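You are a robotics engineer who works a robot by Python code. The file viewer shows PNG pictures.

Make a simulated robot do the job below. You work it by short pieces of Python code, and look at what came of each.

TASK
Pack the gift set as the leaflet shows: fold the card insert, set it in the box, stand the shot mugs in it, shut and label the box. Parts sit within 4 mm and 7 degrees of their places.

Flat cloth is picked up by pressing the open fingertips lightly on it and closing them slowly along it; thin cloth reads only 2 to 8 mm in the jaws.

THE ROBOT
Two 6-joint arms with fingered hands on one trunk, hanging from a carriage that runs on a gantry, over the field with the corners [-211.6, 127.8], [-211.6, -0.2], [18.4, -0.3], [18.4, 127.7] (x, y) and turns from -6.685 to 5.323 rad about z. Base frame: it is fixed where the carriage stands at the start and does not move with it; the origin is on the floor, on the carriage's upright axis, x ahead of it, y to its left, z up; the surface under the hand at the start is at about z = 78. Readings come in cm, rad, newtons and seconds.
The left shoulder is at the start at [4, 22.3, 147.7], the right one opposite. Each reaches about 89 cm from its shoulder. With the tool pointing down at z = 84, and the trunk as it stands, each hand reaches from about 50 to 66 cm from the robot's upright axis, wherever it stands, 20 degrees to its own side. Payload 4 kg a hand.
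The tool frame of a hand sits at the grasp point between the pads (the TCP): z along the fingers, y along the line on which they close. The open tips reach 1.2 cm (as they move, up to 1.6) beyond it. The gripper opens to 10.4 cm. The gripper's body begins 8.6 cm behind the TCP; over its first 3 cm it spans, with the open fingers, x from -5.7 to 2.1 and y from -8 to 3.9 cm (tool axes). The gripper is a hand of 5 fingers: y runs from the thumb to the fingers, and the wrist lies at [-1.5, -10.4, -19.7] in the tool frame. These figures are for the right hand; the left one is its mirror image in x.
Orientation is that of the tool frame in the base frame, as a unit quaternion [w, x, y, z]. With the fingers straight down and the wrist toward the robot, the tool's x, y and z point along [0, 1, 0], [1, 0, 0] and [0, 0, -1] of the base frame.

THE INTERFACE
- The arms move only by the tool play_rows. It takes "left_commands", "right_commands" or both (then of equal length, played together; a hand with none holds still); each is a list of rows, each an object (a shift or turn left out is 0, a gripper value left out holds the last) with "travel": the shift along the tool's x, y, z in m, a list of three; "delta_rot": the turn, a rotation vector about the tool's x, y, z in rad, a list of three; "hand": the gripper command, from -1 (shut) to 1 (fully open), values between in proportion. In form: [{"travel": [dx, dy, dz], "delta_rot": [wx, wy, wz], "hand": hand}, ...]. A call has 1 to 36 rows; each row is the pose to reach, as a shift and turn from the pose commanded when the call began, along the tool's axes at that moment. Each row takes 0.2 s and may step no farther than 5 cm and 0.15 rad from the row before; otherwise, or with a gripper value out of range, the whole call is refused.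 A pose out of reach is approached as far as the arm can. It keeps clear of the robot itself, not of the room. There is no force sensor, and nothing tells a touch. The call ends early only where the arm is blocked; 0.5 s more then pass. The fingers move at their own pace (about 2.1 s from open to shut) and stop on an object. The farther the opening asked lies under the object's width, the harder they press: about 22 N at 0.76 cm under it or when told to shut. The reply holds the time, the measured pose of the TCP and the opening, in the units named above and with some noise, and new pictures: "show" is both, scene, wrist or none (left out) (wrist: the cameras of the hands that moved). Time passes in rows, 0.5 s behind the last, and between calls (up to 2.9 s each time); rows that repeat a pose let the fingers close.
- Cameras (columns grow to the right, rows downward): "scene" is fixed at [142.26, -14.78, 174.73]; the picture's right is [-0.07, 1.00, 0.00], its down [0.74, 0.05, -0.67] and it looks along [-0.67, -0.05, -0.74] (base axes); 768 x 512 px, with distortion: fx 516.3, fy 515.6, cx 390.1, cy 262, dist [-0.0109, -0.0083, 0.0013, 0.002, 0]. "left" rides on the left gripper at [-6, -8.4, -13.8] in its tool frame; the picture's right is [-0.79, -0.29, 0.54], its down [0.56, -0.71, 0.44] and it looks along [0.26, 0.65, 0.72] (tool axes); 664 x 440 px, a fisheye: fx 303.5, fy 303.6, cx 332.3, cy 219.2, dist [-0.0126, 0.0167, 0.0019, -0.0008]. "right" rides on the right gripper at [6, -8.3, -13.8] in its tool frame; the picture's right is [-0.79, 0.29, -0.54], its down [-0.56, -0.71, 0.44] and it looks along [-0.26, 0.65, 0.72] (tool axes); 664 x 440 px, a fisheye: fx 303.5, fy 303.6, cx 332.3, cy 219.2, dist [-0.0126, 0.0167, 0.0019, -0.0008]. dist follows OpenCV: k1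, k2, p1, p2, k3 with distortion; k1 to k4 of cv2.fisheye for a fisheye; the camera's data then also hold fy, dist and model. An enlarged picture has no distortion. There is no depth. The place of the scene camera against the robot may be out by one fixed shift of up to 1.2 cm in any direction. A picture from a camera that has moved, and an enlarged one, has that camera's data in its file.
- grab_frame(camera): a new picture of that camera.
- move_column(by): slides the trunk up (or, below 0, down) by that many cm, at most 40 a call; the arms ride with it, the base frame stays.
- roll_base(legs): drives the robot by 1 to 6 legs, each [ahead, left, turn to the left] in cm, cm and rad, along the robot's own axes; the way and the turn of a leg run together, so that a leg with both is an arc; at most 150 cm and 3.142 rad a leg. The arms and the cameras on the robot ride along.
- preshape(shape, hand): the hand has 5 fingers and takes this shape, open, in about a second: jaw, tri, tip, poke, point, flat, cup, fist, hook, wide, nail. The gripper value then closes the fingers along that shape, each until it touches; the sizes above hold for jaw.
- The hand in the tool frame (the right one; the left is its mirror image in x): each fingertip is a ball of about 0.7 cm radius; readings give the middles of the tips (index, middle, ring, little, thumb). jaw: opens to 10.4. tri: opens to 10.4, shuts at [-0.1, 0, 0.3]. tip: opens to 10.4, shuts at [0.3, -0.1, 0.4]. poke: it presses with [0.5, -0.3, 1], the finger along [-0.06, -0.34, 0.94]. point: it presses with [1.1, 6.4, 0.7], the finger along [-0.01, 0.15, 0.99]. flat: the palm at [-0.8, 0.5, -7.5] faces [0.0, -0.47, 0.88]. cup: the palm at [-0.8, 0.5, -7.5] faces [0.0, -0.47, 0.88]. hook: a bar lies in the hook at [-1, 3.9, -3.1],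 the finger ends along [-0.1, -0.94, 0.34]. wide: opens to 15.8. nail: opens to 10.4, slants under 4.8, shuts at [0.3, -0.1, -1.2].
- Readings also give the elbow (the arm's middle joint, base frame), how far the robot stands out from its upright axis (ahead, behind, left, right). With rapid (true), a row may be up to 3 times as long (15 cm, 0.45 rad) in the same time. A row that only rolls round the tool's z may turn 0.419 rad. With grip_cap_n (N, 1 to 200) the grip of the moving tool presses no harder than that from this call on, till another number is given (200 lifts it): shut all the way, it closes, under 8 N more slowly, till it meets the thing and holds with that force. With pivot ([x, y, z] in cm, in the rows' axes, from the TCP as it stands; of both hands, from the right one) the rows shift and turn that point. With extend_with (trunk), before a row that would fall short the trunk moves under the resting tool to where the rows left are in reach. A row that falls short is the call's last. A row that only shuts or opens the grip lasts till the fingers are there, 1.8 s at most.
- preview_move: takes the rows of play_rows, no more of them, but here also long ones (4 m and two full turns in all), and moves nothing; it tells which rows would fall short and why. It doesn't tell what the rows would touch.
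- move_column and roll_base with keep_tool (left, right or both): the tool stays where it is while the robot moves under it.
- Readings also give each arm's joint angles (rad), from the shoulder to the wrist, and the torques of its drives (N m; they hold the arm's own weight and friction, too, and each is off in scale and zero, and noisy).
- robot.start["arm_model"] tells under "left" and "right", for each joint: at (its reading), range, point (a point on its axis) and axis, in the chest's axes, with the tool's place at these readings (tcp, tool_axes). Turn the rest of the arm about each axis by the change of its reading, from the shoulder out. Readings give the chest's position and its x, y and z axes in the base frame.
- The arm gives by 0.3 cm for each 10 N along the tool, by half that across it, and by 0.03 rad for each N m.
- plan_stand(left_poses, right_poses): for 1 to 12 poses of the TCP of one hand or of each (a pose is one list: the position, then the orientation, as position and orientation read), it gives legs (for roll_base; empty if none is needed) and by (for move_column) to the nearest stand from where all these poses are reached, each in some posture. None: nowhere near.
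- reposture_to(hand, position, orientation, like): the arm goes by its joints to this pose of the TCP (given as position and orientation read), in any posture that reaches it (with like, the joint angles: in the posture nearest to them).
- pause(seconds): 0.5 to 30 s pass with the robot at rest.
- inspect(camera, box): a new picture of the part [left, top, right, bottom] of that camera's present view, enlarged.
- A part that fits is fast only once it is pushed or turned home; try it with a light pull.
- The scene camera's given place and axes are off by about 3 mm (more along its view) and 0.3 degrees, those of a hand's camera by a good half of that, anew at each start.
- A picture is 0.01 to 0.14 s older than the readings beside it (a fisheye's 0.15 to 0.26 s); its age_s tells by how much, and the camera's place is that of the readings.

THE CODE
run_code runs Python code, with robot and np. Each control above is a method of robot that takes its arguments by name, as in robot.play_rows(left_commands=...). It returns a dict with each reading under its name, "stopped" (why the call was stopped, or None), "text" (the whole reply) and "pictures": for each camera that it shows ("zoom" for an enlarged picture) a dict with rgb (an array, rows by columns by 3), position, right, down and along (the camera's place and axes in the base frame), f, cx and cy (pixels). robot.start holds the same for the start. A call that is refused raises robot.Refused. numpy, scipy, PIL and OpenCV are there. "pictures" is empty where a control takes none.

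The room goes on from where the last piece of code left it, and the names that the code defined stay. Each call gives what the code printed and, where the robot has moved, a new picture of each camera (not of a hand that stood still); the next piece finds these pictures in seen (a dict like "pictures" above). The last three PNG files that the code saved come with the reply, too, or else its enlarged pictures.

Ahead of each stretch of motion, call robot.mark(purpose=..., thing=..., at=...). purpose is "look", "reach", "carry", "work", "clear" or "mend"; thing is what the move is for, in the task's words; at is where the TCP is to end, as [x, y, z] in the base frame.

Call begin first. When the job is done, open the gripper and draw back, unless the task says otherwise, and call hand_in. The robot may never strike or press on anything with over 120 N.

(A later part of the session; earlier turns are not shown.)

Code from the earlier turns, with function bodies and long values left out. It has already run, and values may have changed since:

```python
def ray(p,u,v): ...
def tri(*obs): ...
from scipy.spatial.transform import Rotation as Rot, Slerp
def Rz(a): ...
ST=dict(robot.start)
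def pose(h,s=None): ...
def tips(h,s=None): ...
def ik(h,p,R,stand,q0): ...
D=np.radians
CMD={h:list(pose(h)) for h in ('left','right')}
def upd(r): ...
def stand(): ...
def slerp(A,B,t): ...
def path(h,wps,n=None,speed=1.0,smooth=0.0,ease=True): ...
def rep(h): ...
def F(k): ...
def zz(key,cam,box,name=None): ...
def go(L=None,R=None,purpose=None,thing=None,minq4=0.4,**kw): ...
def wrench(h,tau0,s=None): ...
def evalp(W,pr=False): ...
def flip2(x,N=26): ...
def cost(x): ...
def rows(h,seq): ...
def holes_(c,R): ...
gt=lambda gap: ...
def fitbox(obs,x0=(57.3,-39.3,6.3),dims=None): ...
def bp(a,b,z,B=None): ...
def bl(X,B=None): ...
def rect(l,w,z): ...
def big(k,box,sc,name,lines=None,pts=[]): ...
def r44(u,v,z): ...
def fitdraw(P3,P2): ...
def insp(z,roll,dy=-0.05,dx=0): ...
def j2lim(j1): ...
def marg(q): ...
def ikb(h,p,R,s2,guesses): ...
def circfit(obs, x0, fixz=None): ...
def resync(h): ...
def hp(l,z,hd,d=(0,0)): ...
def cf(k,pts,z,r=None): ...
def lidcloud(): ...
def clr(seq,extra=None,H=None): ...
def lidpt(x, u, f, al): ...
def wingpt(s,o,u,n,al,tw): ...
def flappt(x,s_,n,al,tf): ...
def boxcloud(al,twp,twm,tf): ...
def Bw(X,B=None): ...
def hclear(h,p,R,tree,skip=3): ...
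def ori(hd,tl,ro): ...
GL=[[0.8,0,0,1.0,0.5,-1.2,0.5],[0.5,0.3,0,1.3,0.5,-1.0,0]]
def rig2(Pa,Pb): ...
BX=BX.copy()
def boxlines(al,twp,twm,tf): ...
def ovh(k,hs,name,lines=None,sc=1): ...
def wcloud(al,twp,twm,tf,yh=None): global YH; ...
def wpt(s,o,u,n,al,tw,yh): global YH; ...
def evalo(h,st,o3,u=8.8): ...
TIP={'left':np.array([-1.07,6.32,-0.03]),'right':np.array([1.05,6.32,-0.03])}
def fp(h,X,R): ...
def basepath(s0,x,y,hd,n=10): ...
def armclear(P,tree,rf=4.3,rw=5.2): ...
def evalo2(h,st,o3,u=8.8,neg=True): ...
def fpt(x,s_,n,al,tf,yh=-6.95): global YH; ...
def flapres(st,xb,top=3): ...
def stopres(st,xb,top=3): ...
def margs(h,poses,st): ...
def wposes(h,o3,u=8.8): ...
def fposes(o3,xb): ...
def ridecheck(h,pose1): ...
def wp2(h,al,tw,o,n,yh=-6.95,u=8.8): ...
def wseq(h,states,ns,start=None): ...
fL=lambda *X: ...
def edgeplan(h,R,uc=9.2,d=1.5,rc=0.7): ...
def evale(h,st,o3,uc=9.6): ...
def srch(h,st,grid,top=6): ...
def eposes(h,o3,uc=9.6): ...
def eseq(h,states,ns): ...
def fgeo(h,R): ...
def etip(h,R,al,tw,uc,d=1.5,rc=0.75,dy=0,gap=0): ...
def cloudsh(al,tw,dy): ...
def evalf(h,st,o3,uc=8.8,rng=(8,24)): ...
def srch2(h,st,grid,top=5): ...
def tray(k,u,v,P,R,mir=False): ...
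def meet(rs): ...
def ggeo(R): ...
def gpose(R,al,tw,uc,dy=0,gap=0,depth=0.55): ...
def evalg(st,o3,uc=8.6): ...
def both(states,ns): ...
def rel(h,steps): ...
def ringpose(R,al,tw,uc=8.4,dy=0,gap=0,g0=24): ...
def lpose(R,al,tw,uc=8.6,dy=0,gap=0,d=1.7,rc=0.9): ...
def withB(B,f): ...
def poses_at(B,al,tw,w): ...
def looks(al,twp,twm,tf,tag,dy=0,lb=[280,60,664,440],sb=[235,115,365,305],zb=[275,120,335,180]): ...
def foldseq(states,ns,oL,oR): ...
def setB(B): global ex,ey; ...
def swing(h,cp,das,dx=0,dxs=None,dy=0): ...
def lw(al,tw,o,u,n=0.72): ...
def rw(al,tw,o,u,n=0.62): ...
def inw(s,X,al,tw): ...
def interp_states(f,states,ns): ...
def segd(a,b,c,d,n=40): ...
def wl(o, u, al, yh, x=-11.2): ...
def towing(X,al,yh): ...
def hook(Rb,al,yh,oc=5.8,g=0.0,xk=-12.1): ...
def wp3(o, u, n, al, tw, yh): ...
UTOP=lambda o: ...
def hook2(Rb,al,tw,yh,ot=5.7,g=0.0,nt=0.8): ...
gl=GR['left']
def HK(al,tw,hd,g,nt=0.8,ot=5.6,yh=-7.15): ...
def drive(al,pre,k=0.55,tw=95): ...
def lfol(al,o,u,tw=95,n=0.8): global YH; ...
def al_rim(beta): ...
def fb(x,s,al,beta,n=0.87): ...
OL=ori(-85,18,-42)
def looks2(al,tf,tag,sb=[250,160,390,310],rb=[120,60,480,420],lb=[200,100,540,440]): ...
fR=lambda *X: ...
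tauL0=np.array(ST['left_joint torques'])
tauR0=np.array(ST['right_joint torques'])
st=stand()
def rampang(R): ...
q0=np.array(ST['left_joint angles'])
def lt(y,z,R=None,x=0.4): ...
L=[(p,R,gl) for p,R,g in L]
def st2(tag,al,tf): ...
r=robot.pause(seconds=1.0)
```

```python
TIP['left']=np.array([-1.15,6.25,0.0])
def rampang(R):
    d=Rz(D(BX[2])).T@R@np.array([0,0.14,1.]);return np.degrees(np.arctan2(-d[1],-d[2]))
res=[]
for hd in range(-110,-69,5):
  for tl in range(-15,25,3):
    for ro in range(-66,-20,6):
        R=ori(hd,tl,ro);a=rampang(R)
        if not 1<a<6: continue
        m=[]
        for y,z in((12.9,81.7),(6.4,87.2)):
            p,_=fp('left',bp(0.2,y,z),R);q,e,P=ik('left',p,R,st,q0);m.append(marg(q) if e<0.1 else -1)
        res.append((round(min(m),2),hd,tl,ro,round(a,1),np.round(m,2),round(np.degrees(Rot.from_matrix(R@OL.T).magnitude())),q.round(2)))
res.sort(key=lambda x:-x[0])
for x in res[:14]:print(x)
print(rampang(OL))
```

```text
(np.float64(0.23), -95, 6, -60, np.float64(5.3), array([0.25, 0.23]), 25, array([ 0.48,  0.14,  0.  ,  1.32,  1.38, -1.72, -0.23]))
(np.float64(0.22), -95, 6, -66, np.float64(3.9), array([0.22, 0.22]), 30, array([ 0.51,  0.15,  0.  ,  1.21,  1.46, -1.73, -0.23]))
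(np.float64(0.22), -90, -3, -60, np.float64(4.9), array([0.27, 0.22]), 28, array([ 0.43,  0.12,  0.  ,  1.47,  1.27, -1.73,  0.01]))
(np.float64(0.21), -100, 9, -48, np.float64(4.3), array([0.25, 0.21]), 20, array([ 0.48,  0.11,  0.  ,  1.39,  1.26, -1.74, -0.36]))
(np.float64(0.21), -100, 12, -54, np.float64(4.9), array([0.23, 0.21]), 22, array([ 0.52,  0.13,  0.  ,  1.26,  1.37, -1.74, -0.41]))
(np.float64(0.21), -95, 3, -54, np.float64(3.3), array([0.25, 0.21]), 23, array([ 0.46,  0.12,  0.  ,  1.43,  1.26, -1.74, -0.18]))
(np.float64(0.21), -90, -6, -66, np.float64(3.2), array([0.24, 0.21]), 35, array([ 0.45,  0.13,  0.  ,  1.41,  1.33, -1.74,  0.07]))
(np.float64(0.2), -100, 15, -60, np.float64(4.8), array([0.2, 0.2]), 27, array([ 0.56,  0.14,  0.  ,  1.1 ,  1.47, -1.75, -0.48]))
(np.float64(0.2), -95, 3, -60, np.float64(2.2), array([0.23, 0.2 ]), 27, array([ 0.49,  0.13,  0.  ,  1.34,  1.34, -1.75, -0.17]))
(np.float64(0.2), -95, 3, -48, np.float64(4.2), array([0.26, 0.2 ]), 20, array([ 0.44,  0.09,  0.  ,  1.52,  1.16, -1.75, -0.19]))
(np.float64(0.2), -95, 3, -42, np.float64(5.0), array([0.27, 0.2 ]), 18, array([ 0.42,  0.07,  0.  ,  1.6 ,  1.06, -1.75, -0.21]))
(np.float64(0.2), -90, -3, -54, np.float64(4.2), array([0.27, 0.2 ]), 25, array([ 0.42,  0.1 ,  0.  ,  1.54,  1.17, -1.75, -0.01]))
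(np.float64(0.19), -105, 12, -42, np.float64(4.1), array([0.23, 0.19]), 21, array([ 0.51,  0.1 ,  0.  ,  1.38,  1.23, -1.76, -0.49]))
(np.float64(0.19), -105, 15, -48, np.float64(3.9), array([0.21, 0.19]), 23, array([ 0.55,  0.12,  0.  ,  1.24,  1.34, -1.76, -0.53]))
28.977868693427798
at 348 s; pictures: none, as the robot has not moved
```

```python
O2=ori(-97,4,-45);print(rampang(O2))
def ltraj(pts,R0,R1,n,x=0.4):
    pts=np.array(pts,float);d=np.r_[0,np.cumsum(np.linalg.norm(np.diff(pts,axis=0),axis=1))];d/=d[-1]
    w=np.ones(n)
    if n>4: w[0]=w[-1]=0.5
    s=np.cumsum(w)/w.sum()
    return [lt(np.interp(t,d,pts[:,0]),np.interp(t,d,pts[:,1]),slerp(R0,R1,t),x)+(gl,) for t in s]
c=bl(CMD['left'][0]+CMD['left'][1]@TIP['left']);print(c.round(2))
L=ltraj([c[1:],(12.7,82.0),(12.75,81.55)],OL,O2,7)
r=go(L,None,purpose='mend',thing='flap')
if r is not None: st2('p5',89,43)
```

```text
3.5324027127084063
[ 0.5  12.59 82.41]
left pos [ 58.07 -22.28  80.37] err [ 0.2  -0.1   0.07] rot err [-0.005  0.    -0.005] gap 9.59 
   q [0.29, 0.182, 0.0, 1.562, 1.22, -1.705, -0.353] tau [13.22, 2.49, -0.45, 6.61, 0.41, 0.61, -0.01] elb [50.56, 9.26, 91.81]
left pos [ 58.07 -22.28  80.37] err [ 0.2  -0.1   0.07] rot err [-0.005  0.    -0.005] gap 9.59 
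   q [0.29, 0.182, 0.0, 1.562, 1.22, -1.705, -0.353] tau [13.22, 2.49, -0.45, 6.61, 0.41, 0.61, -0.01] elb [50.56, 9.26, 91.81]
[-1.06, 5.97, 0.11] [1.06, 6.3, -0.01] W [ 1.76 -1.97  2.79] [-1.01  4.14  2.17]
L [ 0.61 12.91 81.48] R [-1.23 -7.6  85.04] Rerr [-0.03 -0.18 -0.05]
at 350 s; pictures: scene, right, left, o1.png, o2.png, o3.png
```

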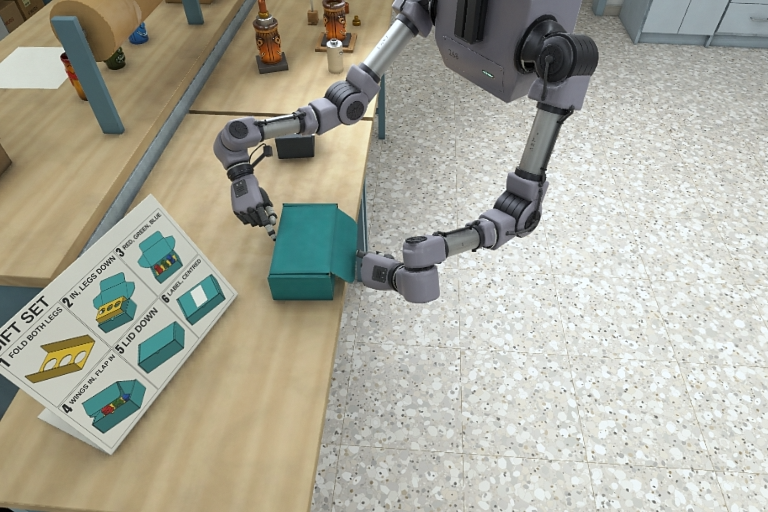

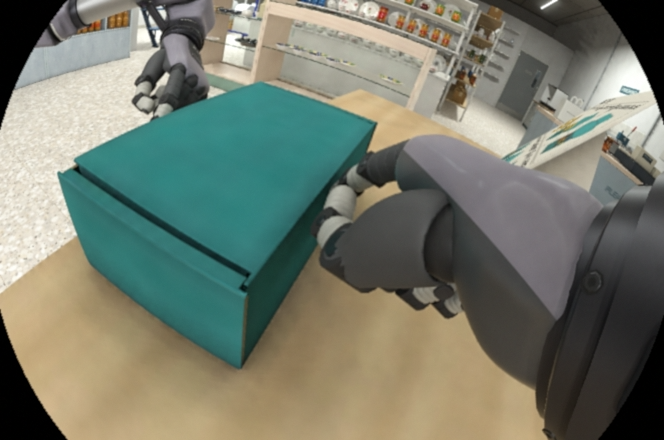

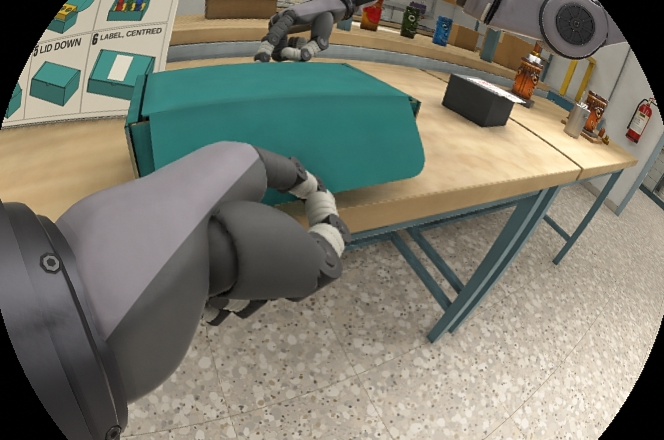

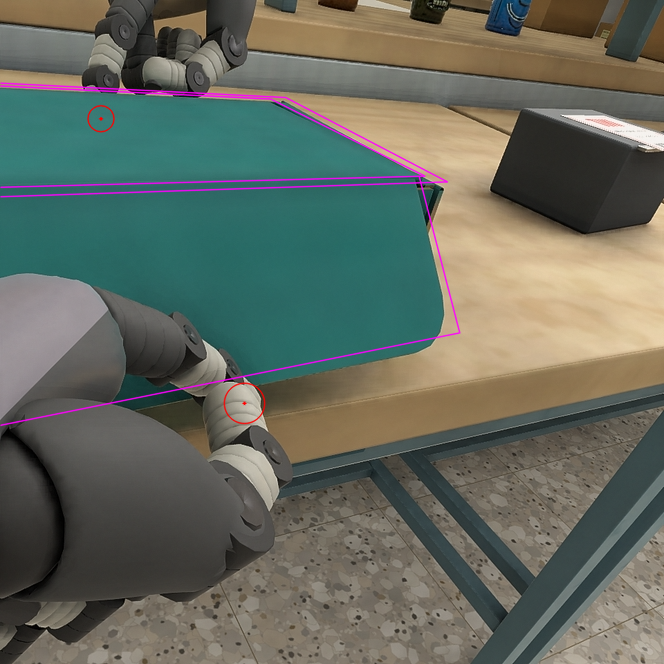

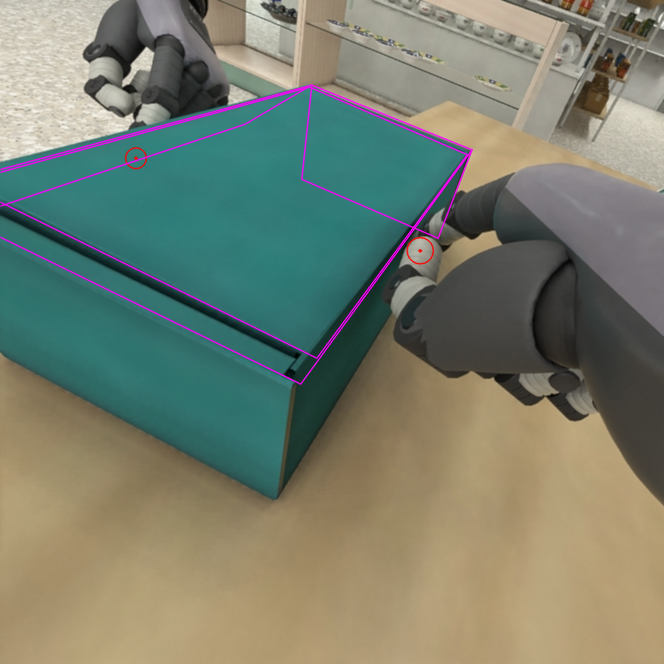

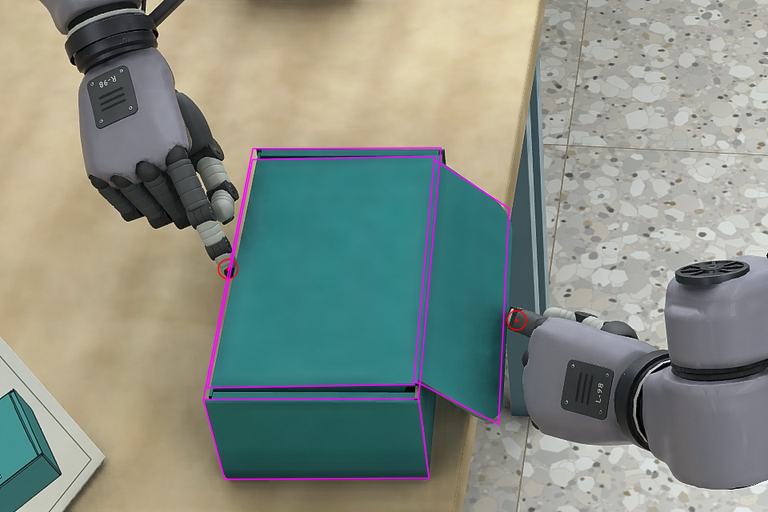

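```python
L=ltraj([(12.75,81.55),(12.3,82.6),(11.8,83.6),(10.9,84.8)],O2,O2,8)
r=go(L,None,purpose='work',thing='flap')
if r is not None: st2('p6',73,68)
```

```text
left pos [ 58.08 -24.09  83.56] err [ 0.07 -0.07  0.01] rot err [-0.004  0.    -0.003] gap 0.0 
   q [0.339, 0.161, 0.0, 1.6, 1.211, -1.742, -0.274] tau [14.19, 1.85, -0.34, 6.08, 0.48, 0.57, -0.06] elb [51.05, 7.42, 92.53]
left pos [ 58.08 -24.09  83.56] err [ 0.07 -0.07  0.01] rot err [-0.004  0.    -0.003] gap 0.0 
   q [0.339, 0.161, 0.0, 1.6, 1.211, -1.742, -0.274] tau [14.19, 1.85, -0.34, 6.08, 0.48, 0.57, -0.06] elb [51.05, 7.42, 92.53]
[-1.26, 6.36, 0.02] [1.06, 6.3, -0.01] W [ 1.7  -2.94  2.65] [-0.85  4.54  2.38]
L [ 0.33 10.75 84.9 ] R [-1.23 -7.62 85.01] Rerr [-0.03 -0.19 -0.07]
at 352 s; pictures: scene, left, o1.png, o2.png, o3.png
```

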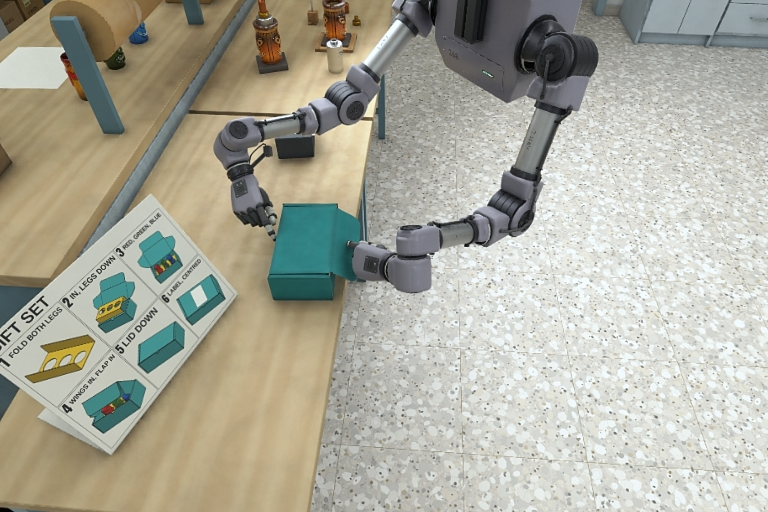

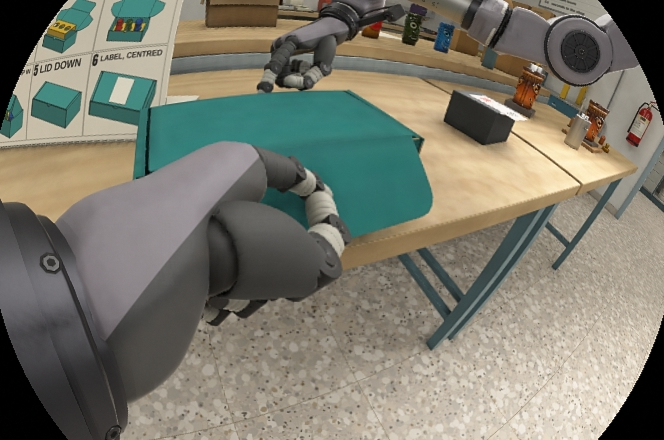

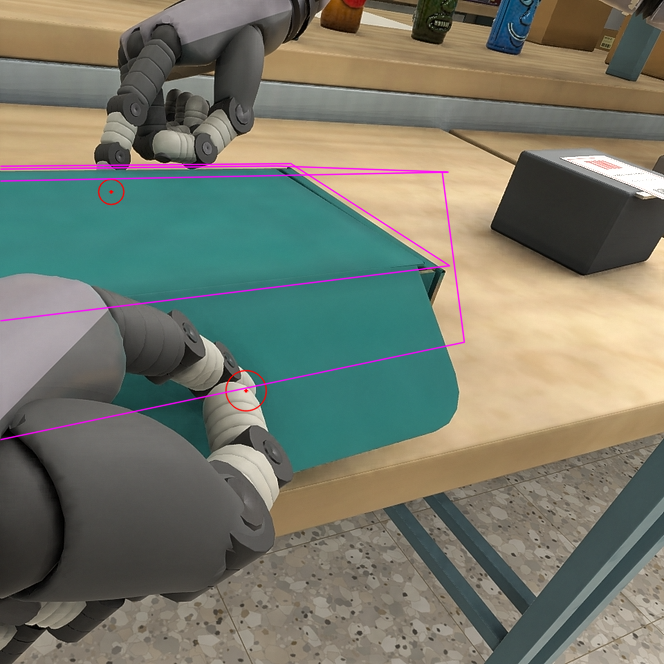

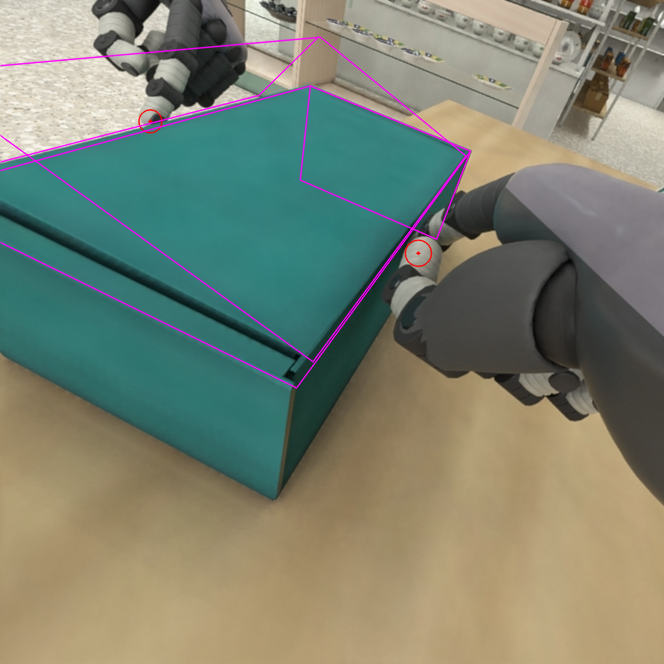

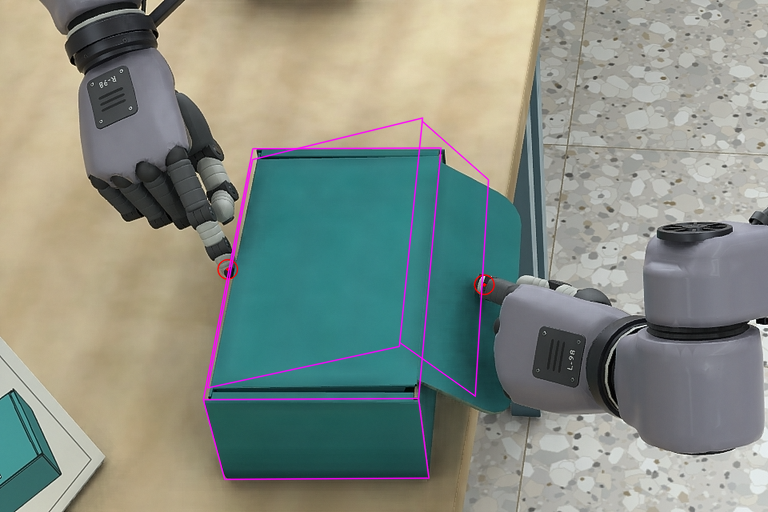

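```python
O3=ori(-88,20,-42);print(rampang(O3))
L=ltraj([(10.9,84.8),(11.9,83.35),(12.6,82.2),(12.75,81.5)],O2,O3,9)
r=go(L,None,purpose='mend',thing='flap')
if r is not None: st2('p7',89,41)
```

```text
28.623255294123478
left pos [ 57.12 -22.85  78.69] err [ 0.16 -0.28  0.05] rot err [-0.006  0.003 -0.007] gap 9.63 
   q [0.105, 0.241, 0.0, 1.653, 1.403, -1.356, -0.548] tau [9.98, 3.65, -0.46, 7.3, 0.81, 0.27, -0.06] elb [47.88, 15.04, 90.42]
left pos [ 57.12 -22.85  78.69] err [ 0.16 -0.28  0.05] rot err [-0.006  0.003 -0.007] gap 9.63 
   q [0.105, 0.241, 0.0, 1.653, 1.403, -1.356, -0.548] tau [9.98, 3.65, -0.46, 7.3, 0.81, 0.27, -0.06] elb [47.88, 15.04, 90.42]
[-1.03, 5.93, 0.11] [1.04, 6.33, -0.13] W [-0.15  2.37  3.38] [0.06 1.69 1.66]
L [ 0.53 12.73 81.32] R [-1.1  -7.54 85.22] Rerr [ 0.08 -0.07  0.02]
at 354 s; pictures: scene, right, left, o1.png, o2.png, o3.png
```

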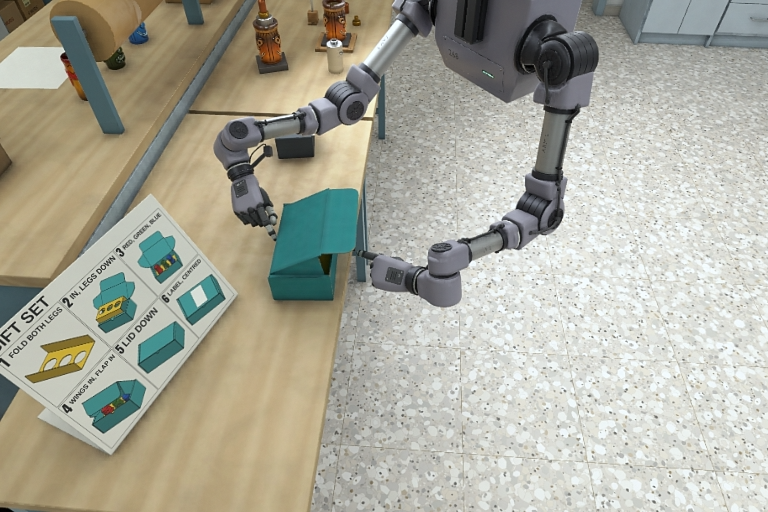

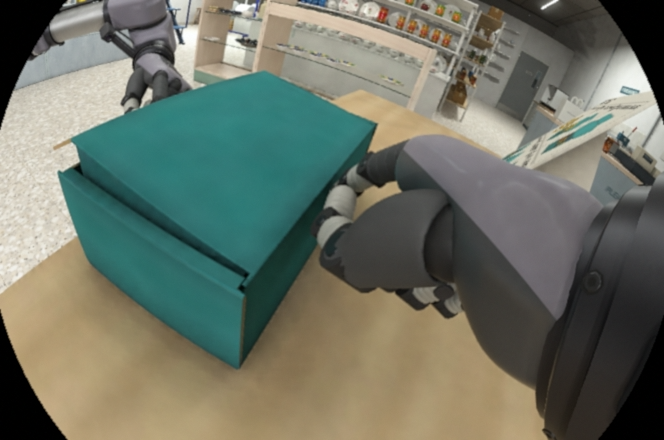

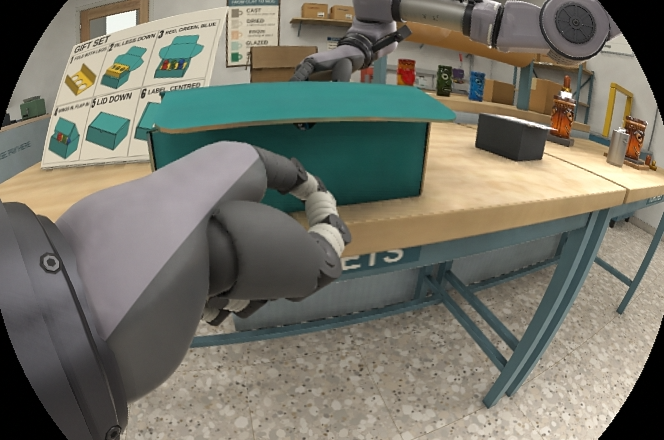

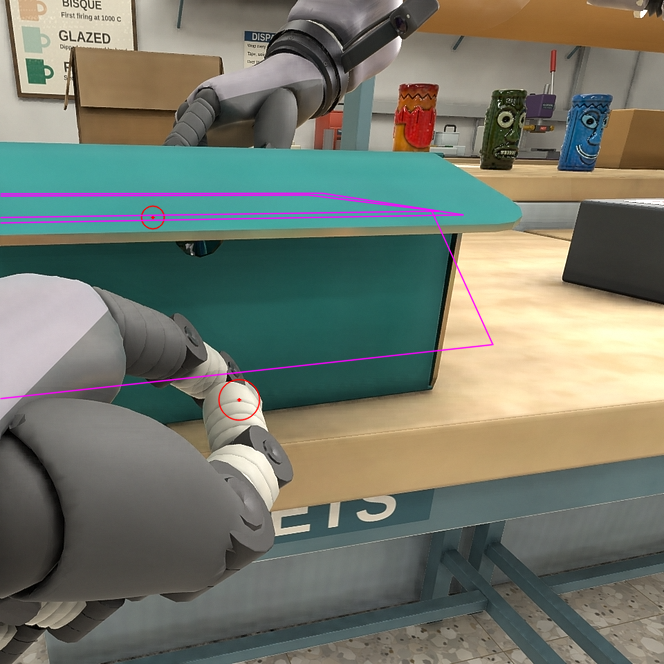

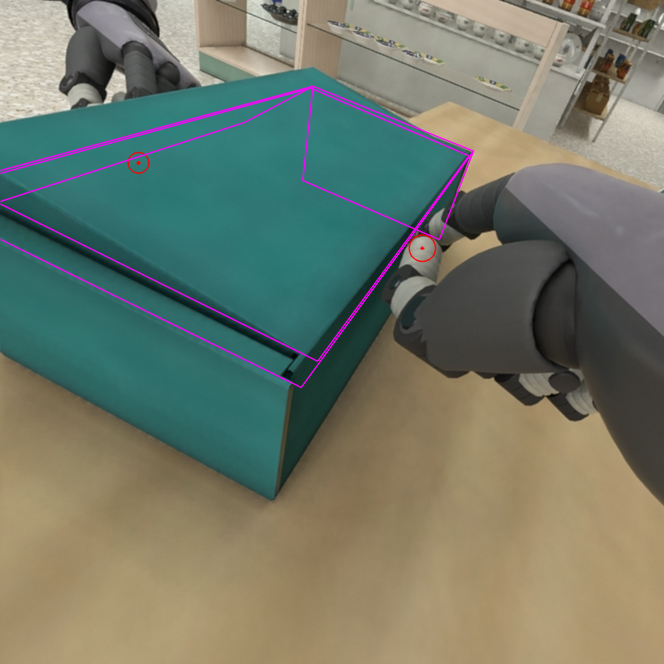

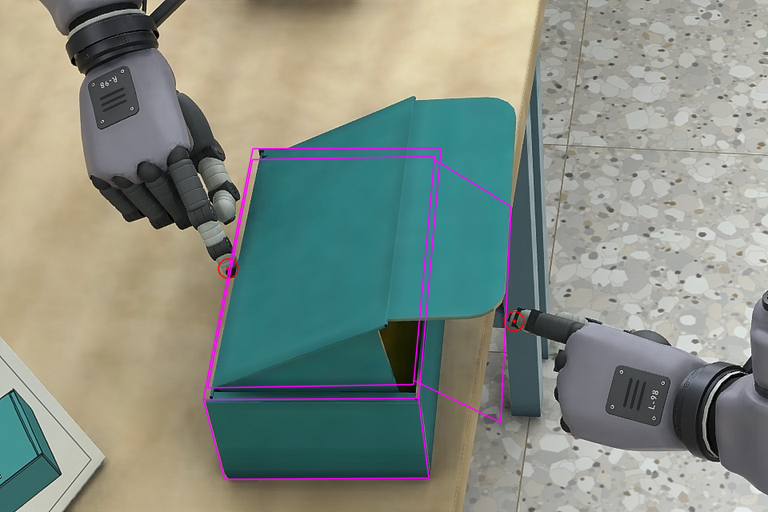

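```python
r=robot.pause(seconds=0.5);upd(r)
st2('p8',65,25)
zz('p8z','scene',[280,170,380,300],'a1.png')
looks2(65,25,'p8',lb=[150,0,500,300])
```

```text
left pos [ 56.98 -22.58  78.67] err [ 0.02 -0.01  0.03] rot err [-0.003  0.006 -0.004] gap 9.63 
   q [0.103, 0.241, 0.0, 1.656, 1.401, -1.356, -0.546] tau [10.37, 3.96, -0.45, 6.59, 0.71, 0.22, -0.08] elb [48.27, 15.3, 90.61]
[-1.12, 6.15, -0.03] [1.16, 6.21, 0.01] W [0.6  2.17 2.37] [-0.7   1.44  1.87]
L [ 0.46 12.85 81.52] R [-1.2  -7.39 85.15] Rerr [ 0.1  -0.09  0.06]
at 355 s; pictures: scene, o1.png, o2.png, o3.png
```

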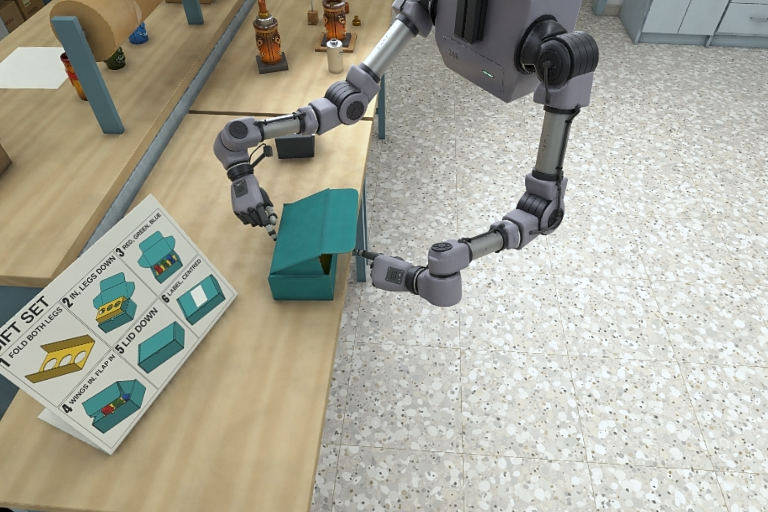

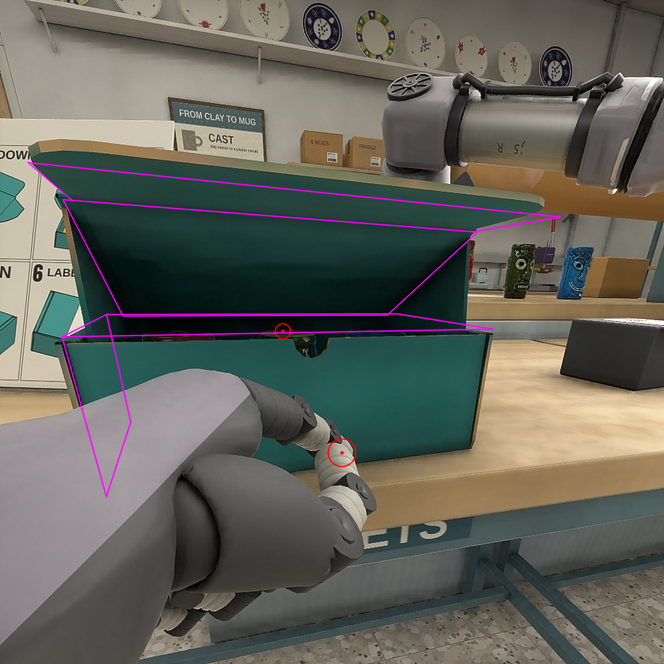

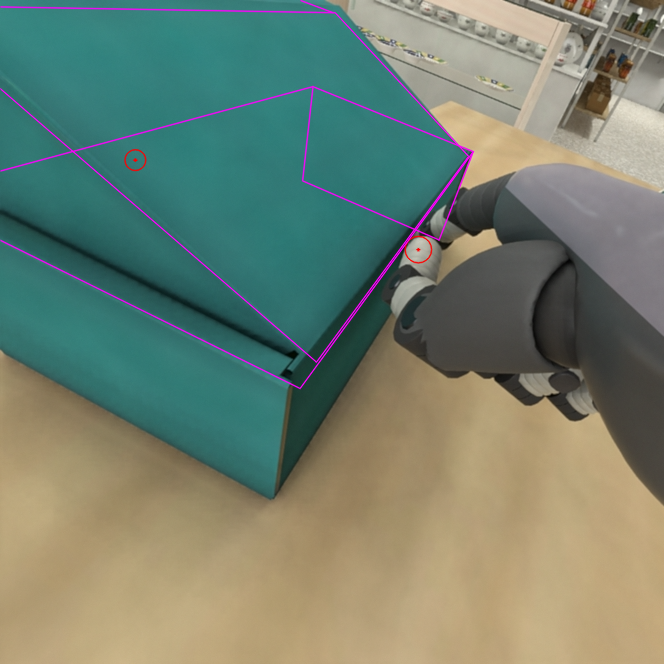

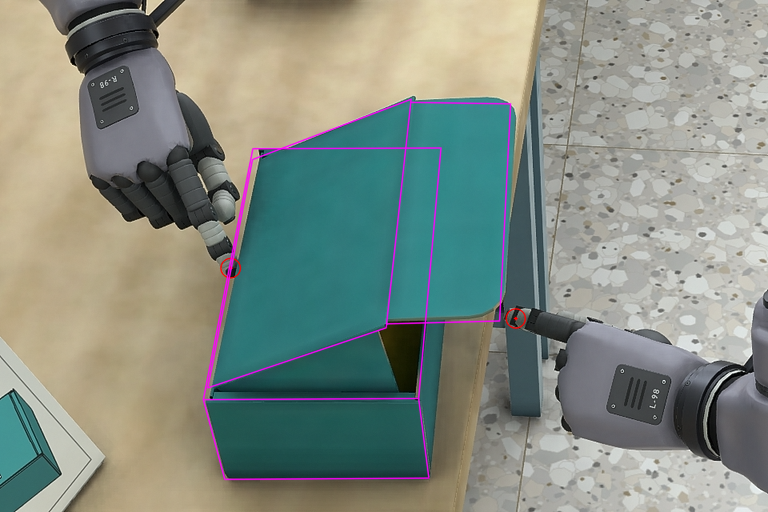

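```python
zz('p8a','scene',[300,170,385,226],'a1.png'); zz('p8b','scene',[295,235,380,291],'a2.png'); zz('p8c','left',[330,20,470,160],'a3.png')
```

```text
at 355 s; pictures: a1.png, a2.png, a3.png
```

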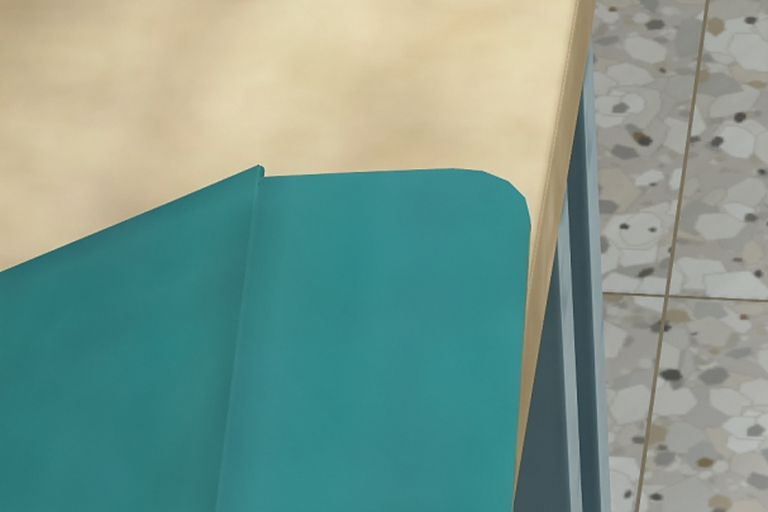

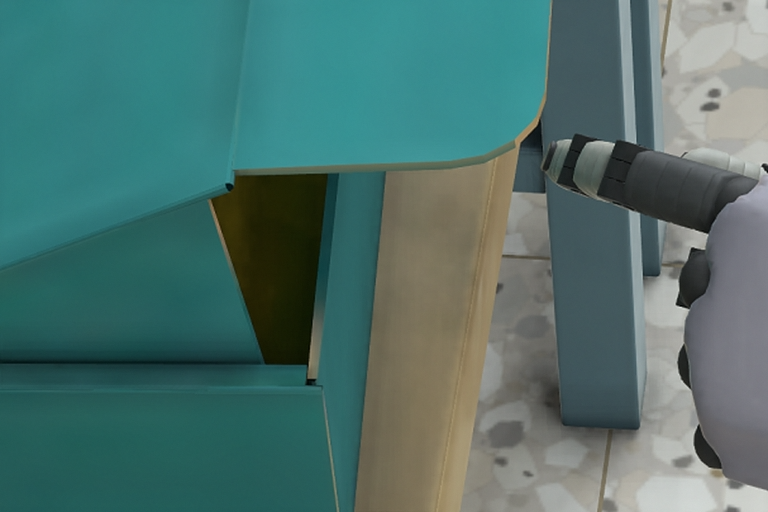

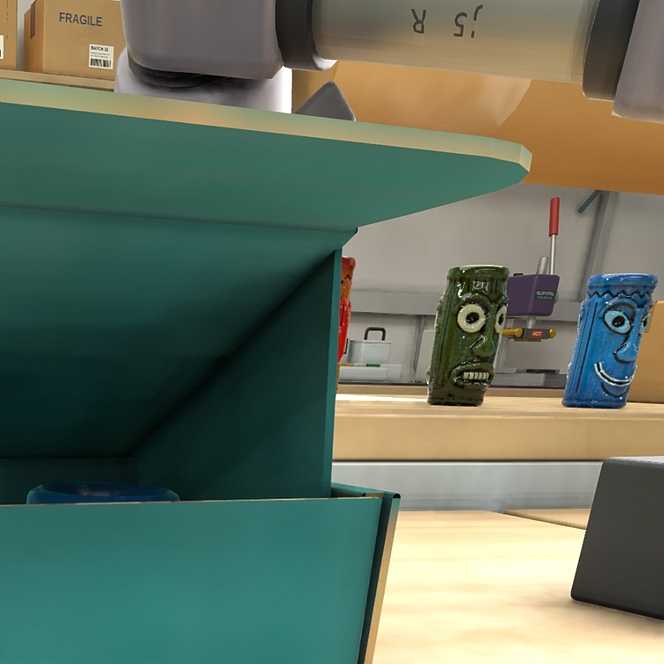

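```python
def xline(obs):
    # line along box x: least squares (y,z) from rays in several views
    A=[];b=[]
    for k,u,v in obs:
        p=F(k);o=bl(p['position']);d=ray(p,u,v)@Rz(D(BX[2]));n=np.array([-d[2],d[1]]);n/=np.linalg.norm(n)
        A.append(n);b.append(n@o[1:])
    s=np.linalg.lstsq(np.array(A),np.array(b),rcond=None)[0];return s.round(2),(np.array(A)@s-b).round(2)
print('tip top',xline([('p8c',0,80),('p8c',470,136),('p8l',100,146),('p8a',531,228),('p8a',512,510),('p8b',551,0),('p8b',546,95)]))
print('crease',xline([('p8c',357,228),('p8c',0,205),('p8a',264,177),('p8a',216,510),('p8b',234,170)]))
print('rim outer',xline([('p8c',0,507),('p8c',378,499),('p8b',318,380),('p8b',339,175)]))
print('side corner',tri((F('p8c'),400,494),(F('p1b'),295,125)), bl(tri((F('p8c'),400,494),(F('p1b'),295,125))[0]))
```

```text
tip top (array([12.99, 92.85]), array([ 0.03,  0.05, -0.07, -0.14,  0.01,  0.06,  0.07]))
crease (array([ 5.55, 92.32]), array([ 0.05, -0.06, -0.2 ,  0.11,  0.09]))
rim outer (array([ 7.11, 86.22]), array([ 0.01, -0.01,  0.04, -0.04]))
side corner (array([ 44.07, -34.66,  86.39]), [0.08, 0.08]) [-12.31412514   7.30109731  86.39      ]
at 355 s; pictures: none, as the robot has not moved
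```

```python
YH=-6.9;ZHG=86.45;LH=13.75;FL=7.4
def ballpt(al,be,s,n=0.72): return flappt(0,s,n,al,90+be-al)[1:]
print(ballpt(64.7,-3.5,7.4,0.15))
arc=[ballpt(a,b,6.75) for a,b in((64.7,-3.5),(64.8,4),(65,12),(65.5,19),(66,26))];print(np.round(arc,2))
W_=[lt(14.6,85.5,O3),lt(14.8,93.0,O3),lt(13.6,94.7,O3),lt(12.3,94.4,O3)]
L=[(p,R,gl) for p,R,g in path('left',W_,smooth=0.5,speed=0.7)]
L+=ltraj([(12.3,94.4)]+arc,O3,O3,7)
print(len(L));print(np.round([bl(p+R@TIP['left'])[1:] for p,R,g in L],1).tolist())
r=go(L,None,purpose='work',thing='flap')
def st3(tag,al,tf):
    print(ST['left_fingertips'][0],ST['right_fingertips'][0],'W',wrench('left',tauL0)[:3],wrench('right',tauR0)[:3])
    print('L',bl(tips('left')[0]).round(2),'R',bl(tips('right')[0]).round(2),'Rerr',(pose('right')[0]-CMD['right'][0]).round(2))
    looks2(al,tf,tag,lb=[200,80,540,380])
if r is not None: st3('q0',66,50)
```

```text
[12.90817529 92.92765003]
[[12.22 93.46]
 [12.33 92.55]
 [12.31 91.56]
 [12.23 90.64]
 [12.04 89.73]]
15
[[13.1, 82.3], [13.9, 83.9], [14.5, 86.3], [14.7, 88.9], [14.7, 91.5], [14.2, 93.7], [13.0, 94.5], [12.3, 94.4], [12.3, 94.0], [12.2, 93.2], [12.3, 92.5], [12.3, 91.7], [12.3, 90.9], [12.1, 90.1], [12.0, 89.7]]
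left pos [ 57.01 -23.36  86.82] err [-0.01 -0.08 -0.05] rot err [-0.003 -0.001 -0.005] gap 9.63 
   q [0.127, 0.279, 0.0, 1.881, 1.389, -1.398, -0.298] tau [11.05, 3.47, -0.37, 6.47, 0.28, 0.43, -0.04] elb [49.55, 15.16, 90.89]
[-1.23, 6.34, -0.06] [1.1, 6.3, -0.05] W [1.29 0.66 1.75] [0.02 1.82 1.67]
L [ 0.33 11.93 89.82] R [-1.16 -7.41 85.2 ] Rerr [ 0.05 -0.04  0.06]
at 358 s; pictures: scene, right, left, o1.png, o2.png, o3.png
```

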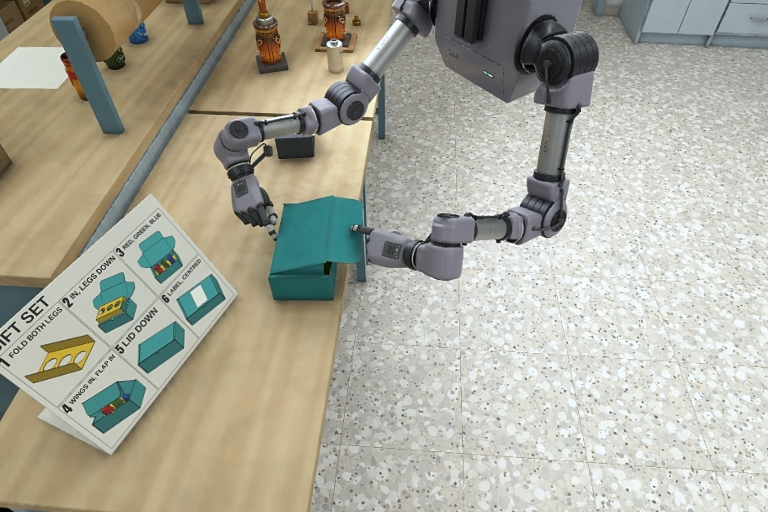

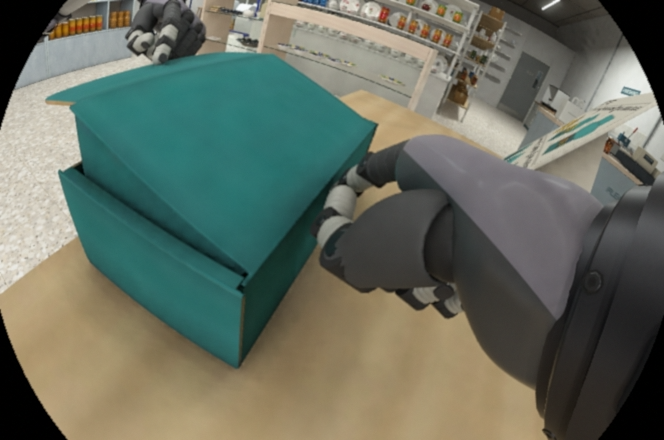

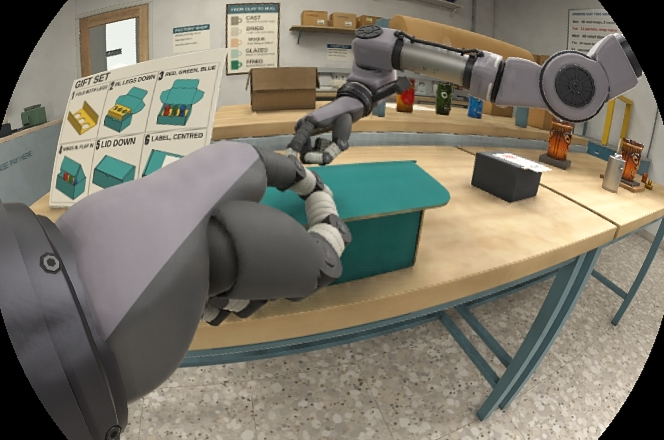

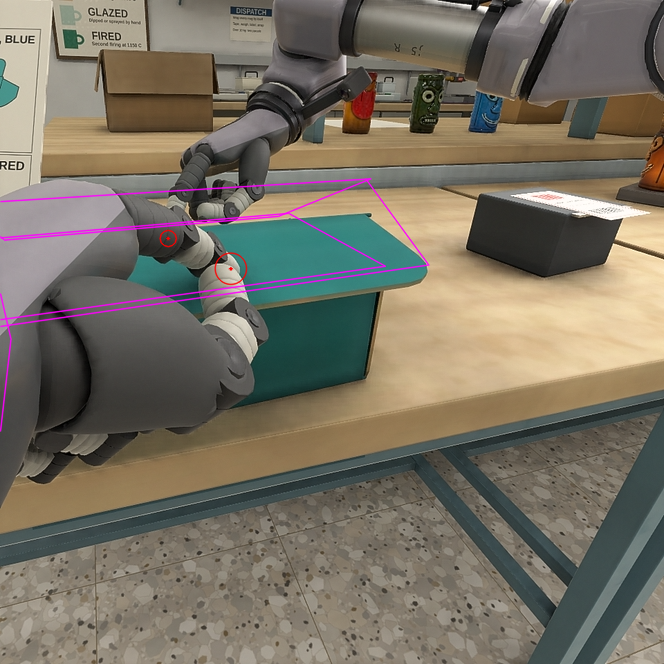

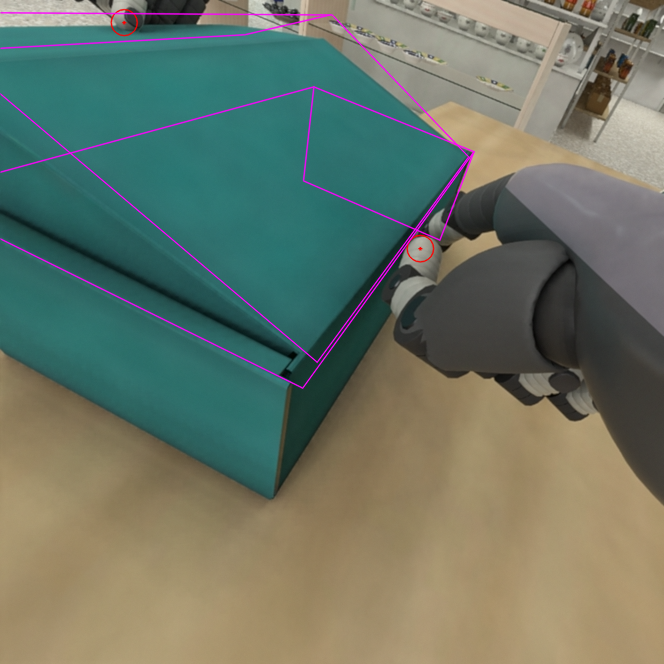

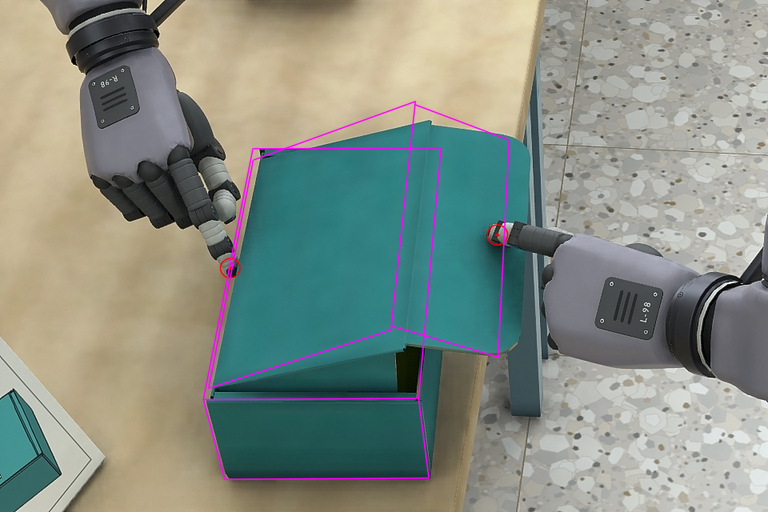

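```python
q0=np.array(ST['left_joint angles']);res=[]
for hd in range(-110,-74,5):
  for tl in range(-15,25,3):
    for ro in range(-72,-30,6):
        R=ori(hd,tl,ro);a=rampang(R)
        if not 0.5<a<5: continue
        m=[]
        for y,z in((13.6,92.3),(10,88),(5.6,87.3)):
            p,_=fp('left',bp(0.2,y,z),R);q,e,P=ik('left',p,R,st,q0);m.append(marg(q) if e<0.1 else -1)
        res.append((round(min(m),2),hd,tl,ro,round(a,1),np.round(m,2),round(np.degrees(Rot.from_matrix(R@O3.T).magnitude())),q.round(2)))
res.sort(key=lambda x:-x[0])
for x in res[:12]:print(x)
```

```text
(np.float64(0.22), -90, -3, -60, np.float64(4.9), array([0.23, 0.22, 0.22]), 29, array([ 0.45,  0.11,  0.  ,  1.44,  1.25, -1.73, -0.  ]))
(np.float64(0.21), -95, 6, -66, np.float64(3.9), array([0.23, 0.21, 0.22]), 30, array([ 0.54,  0.13,  0.  ,  1.18,  1.44, -1.73, -0.24]))
(np.float64(0.2), -100, 12, -54, np.float64(4.9), array([0.21, 0.2 , 0.22]), 21, array([ 0.54,  0.12,  0.  ,  1.23,  1.36, -1.73, -0.42]))
(np.float64(0.2), -95, 3, -60, np.float64(2.2), array([0.21, 0.2 , 0.21]), 27, array([ 0.51,  0.12,  0.  ,  1.31,  1.33, -1.74, -0.18]))
(np.float64(0.2), -95, 3, -54, np.float64(3.3), array([0.2 , 0.2 , 0.21]), 23, array([ 0.48,  0.1 ,  0.  ,  1.4 ,  1.24, -1.74, -0.19]))
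(np.float64(0.2), -90, -9, -72, np.float64(2.3), array([0.22, 0.2 , 0.2 ]), 42, array([ 0.49,  0.13,  0.  ,  1.32,  1.37, -1.75,  0.13]))
(np.float64(0.2), -90, -6, -66, np.float64(3.2), array([0.22, 0.2 , 0.21]), 35, array([ 0.48,  0.12,  0.  ,  1.38,  1.31, -1.74,  0.06]))
(np.float64(0.2), -90, -3, -54, np.float64(4.2), array([0.2, 0.2, 0.2]), 26, array([ 0.44,  0.08,  0.  ,  1.52,  1.16, -1.75, -0.02]))
(np.float64(0.19), -100, 9, -48, np.float64(4.3), array([0.2 , 0.19, 0.21]), 18, array([ 0.51,  0.1 ,  0.  ,  1.37,  1.24, -1.74, -0.37]))
(np.float64(0.19), -100, 15, -60, np.float64(4.8), array([0.21, 0.19, 0.2 ]), 25, array([ 0.59,  0.13,  0.  ,  1.06,  1.46, -1.75, -0.49]))
(np.float64(0.19), -95, 3, -66, np.float64(0.9), array([0.21, 0.19, 0.2 ]), 31, array([ 0.54,  0.13,  0.  ,  1.2 ,  1.41, -1.75, -0.18]))
(np.float64(0.19), -95, 3, -48, np.float64(4.2), array([0.19, 0.19, 0.2 ]), 20, array([ 0.46,  0.08,  0.  ,  1.49,  1.15, -1.75, -0.2 ]))
at 358 s; pictures: none, as the robot has not moved
```

```python
L=ltraj([(12.04,89.73),(12.9,91.6),(14.1,92.5)],O3,O2,7)
r=go(L,None,purpose='mend',thing='flap')
if r is not None:
    r=robot.pause(seconds=0.5);upd(r);st3('q1',65,20)
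```

```text
left pos [ 57.74 -20.74  91.31] err [-0.02  0.09  0.06] rot err [-0.006 -0.003 -0.007] gap 9.63 
   q [0.312, 0.284, 0.0, 1.868, 1.381, -1.785, -0.033] tau [13.66, 4.18, -0.55, 5.82, 0.56, 0.47, -0.14] elb [53.66, 10.76, 93.09]
[-1.1, 6.34, 0.0] [1.1, 6.3, -0.05] W [ 3.66 -0.26  3.01] [-0.4   1.15  1.6 ]
L [ 0.36 14.1  92.57] R [-1.15 -7.4  85.21] Rerr [ 0.06 -0.03  0.07]
at 360 s; pictures: scene, left, o1.png, o2.png, o3.png
```

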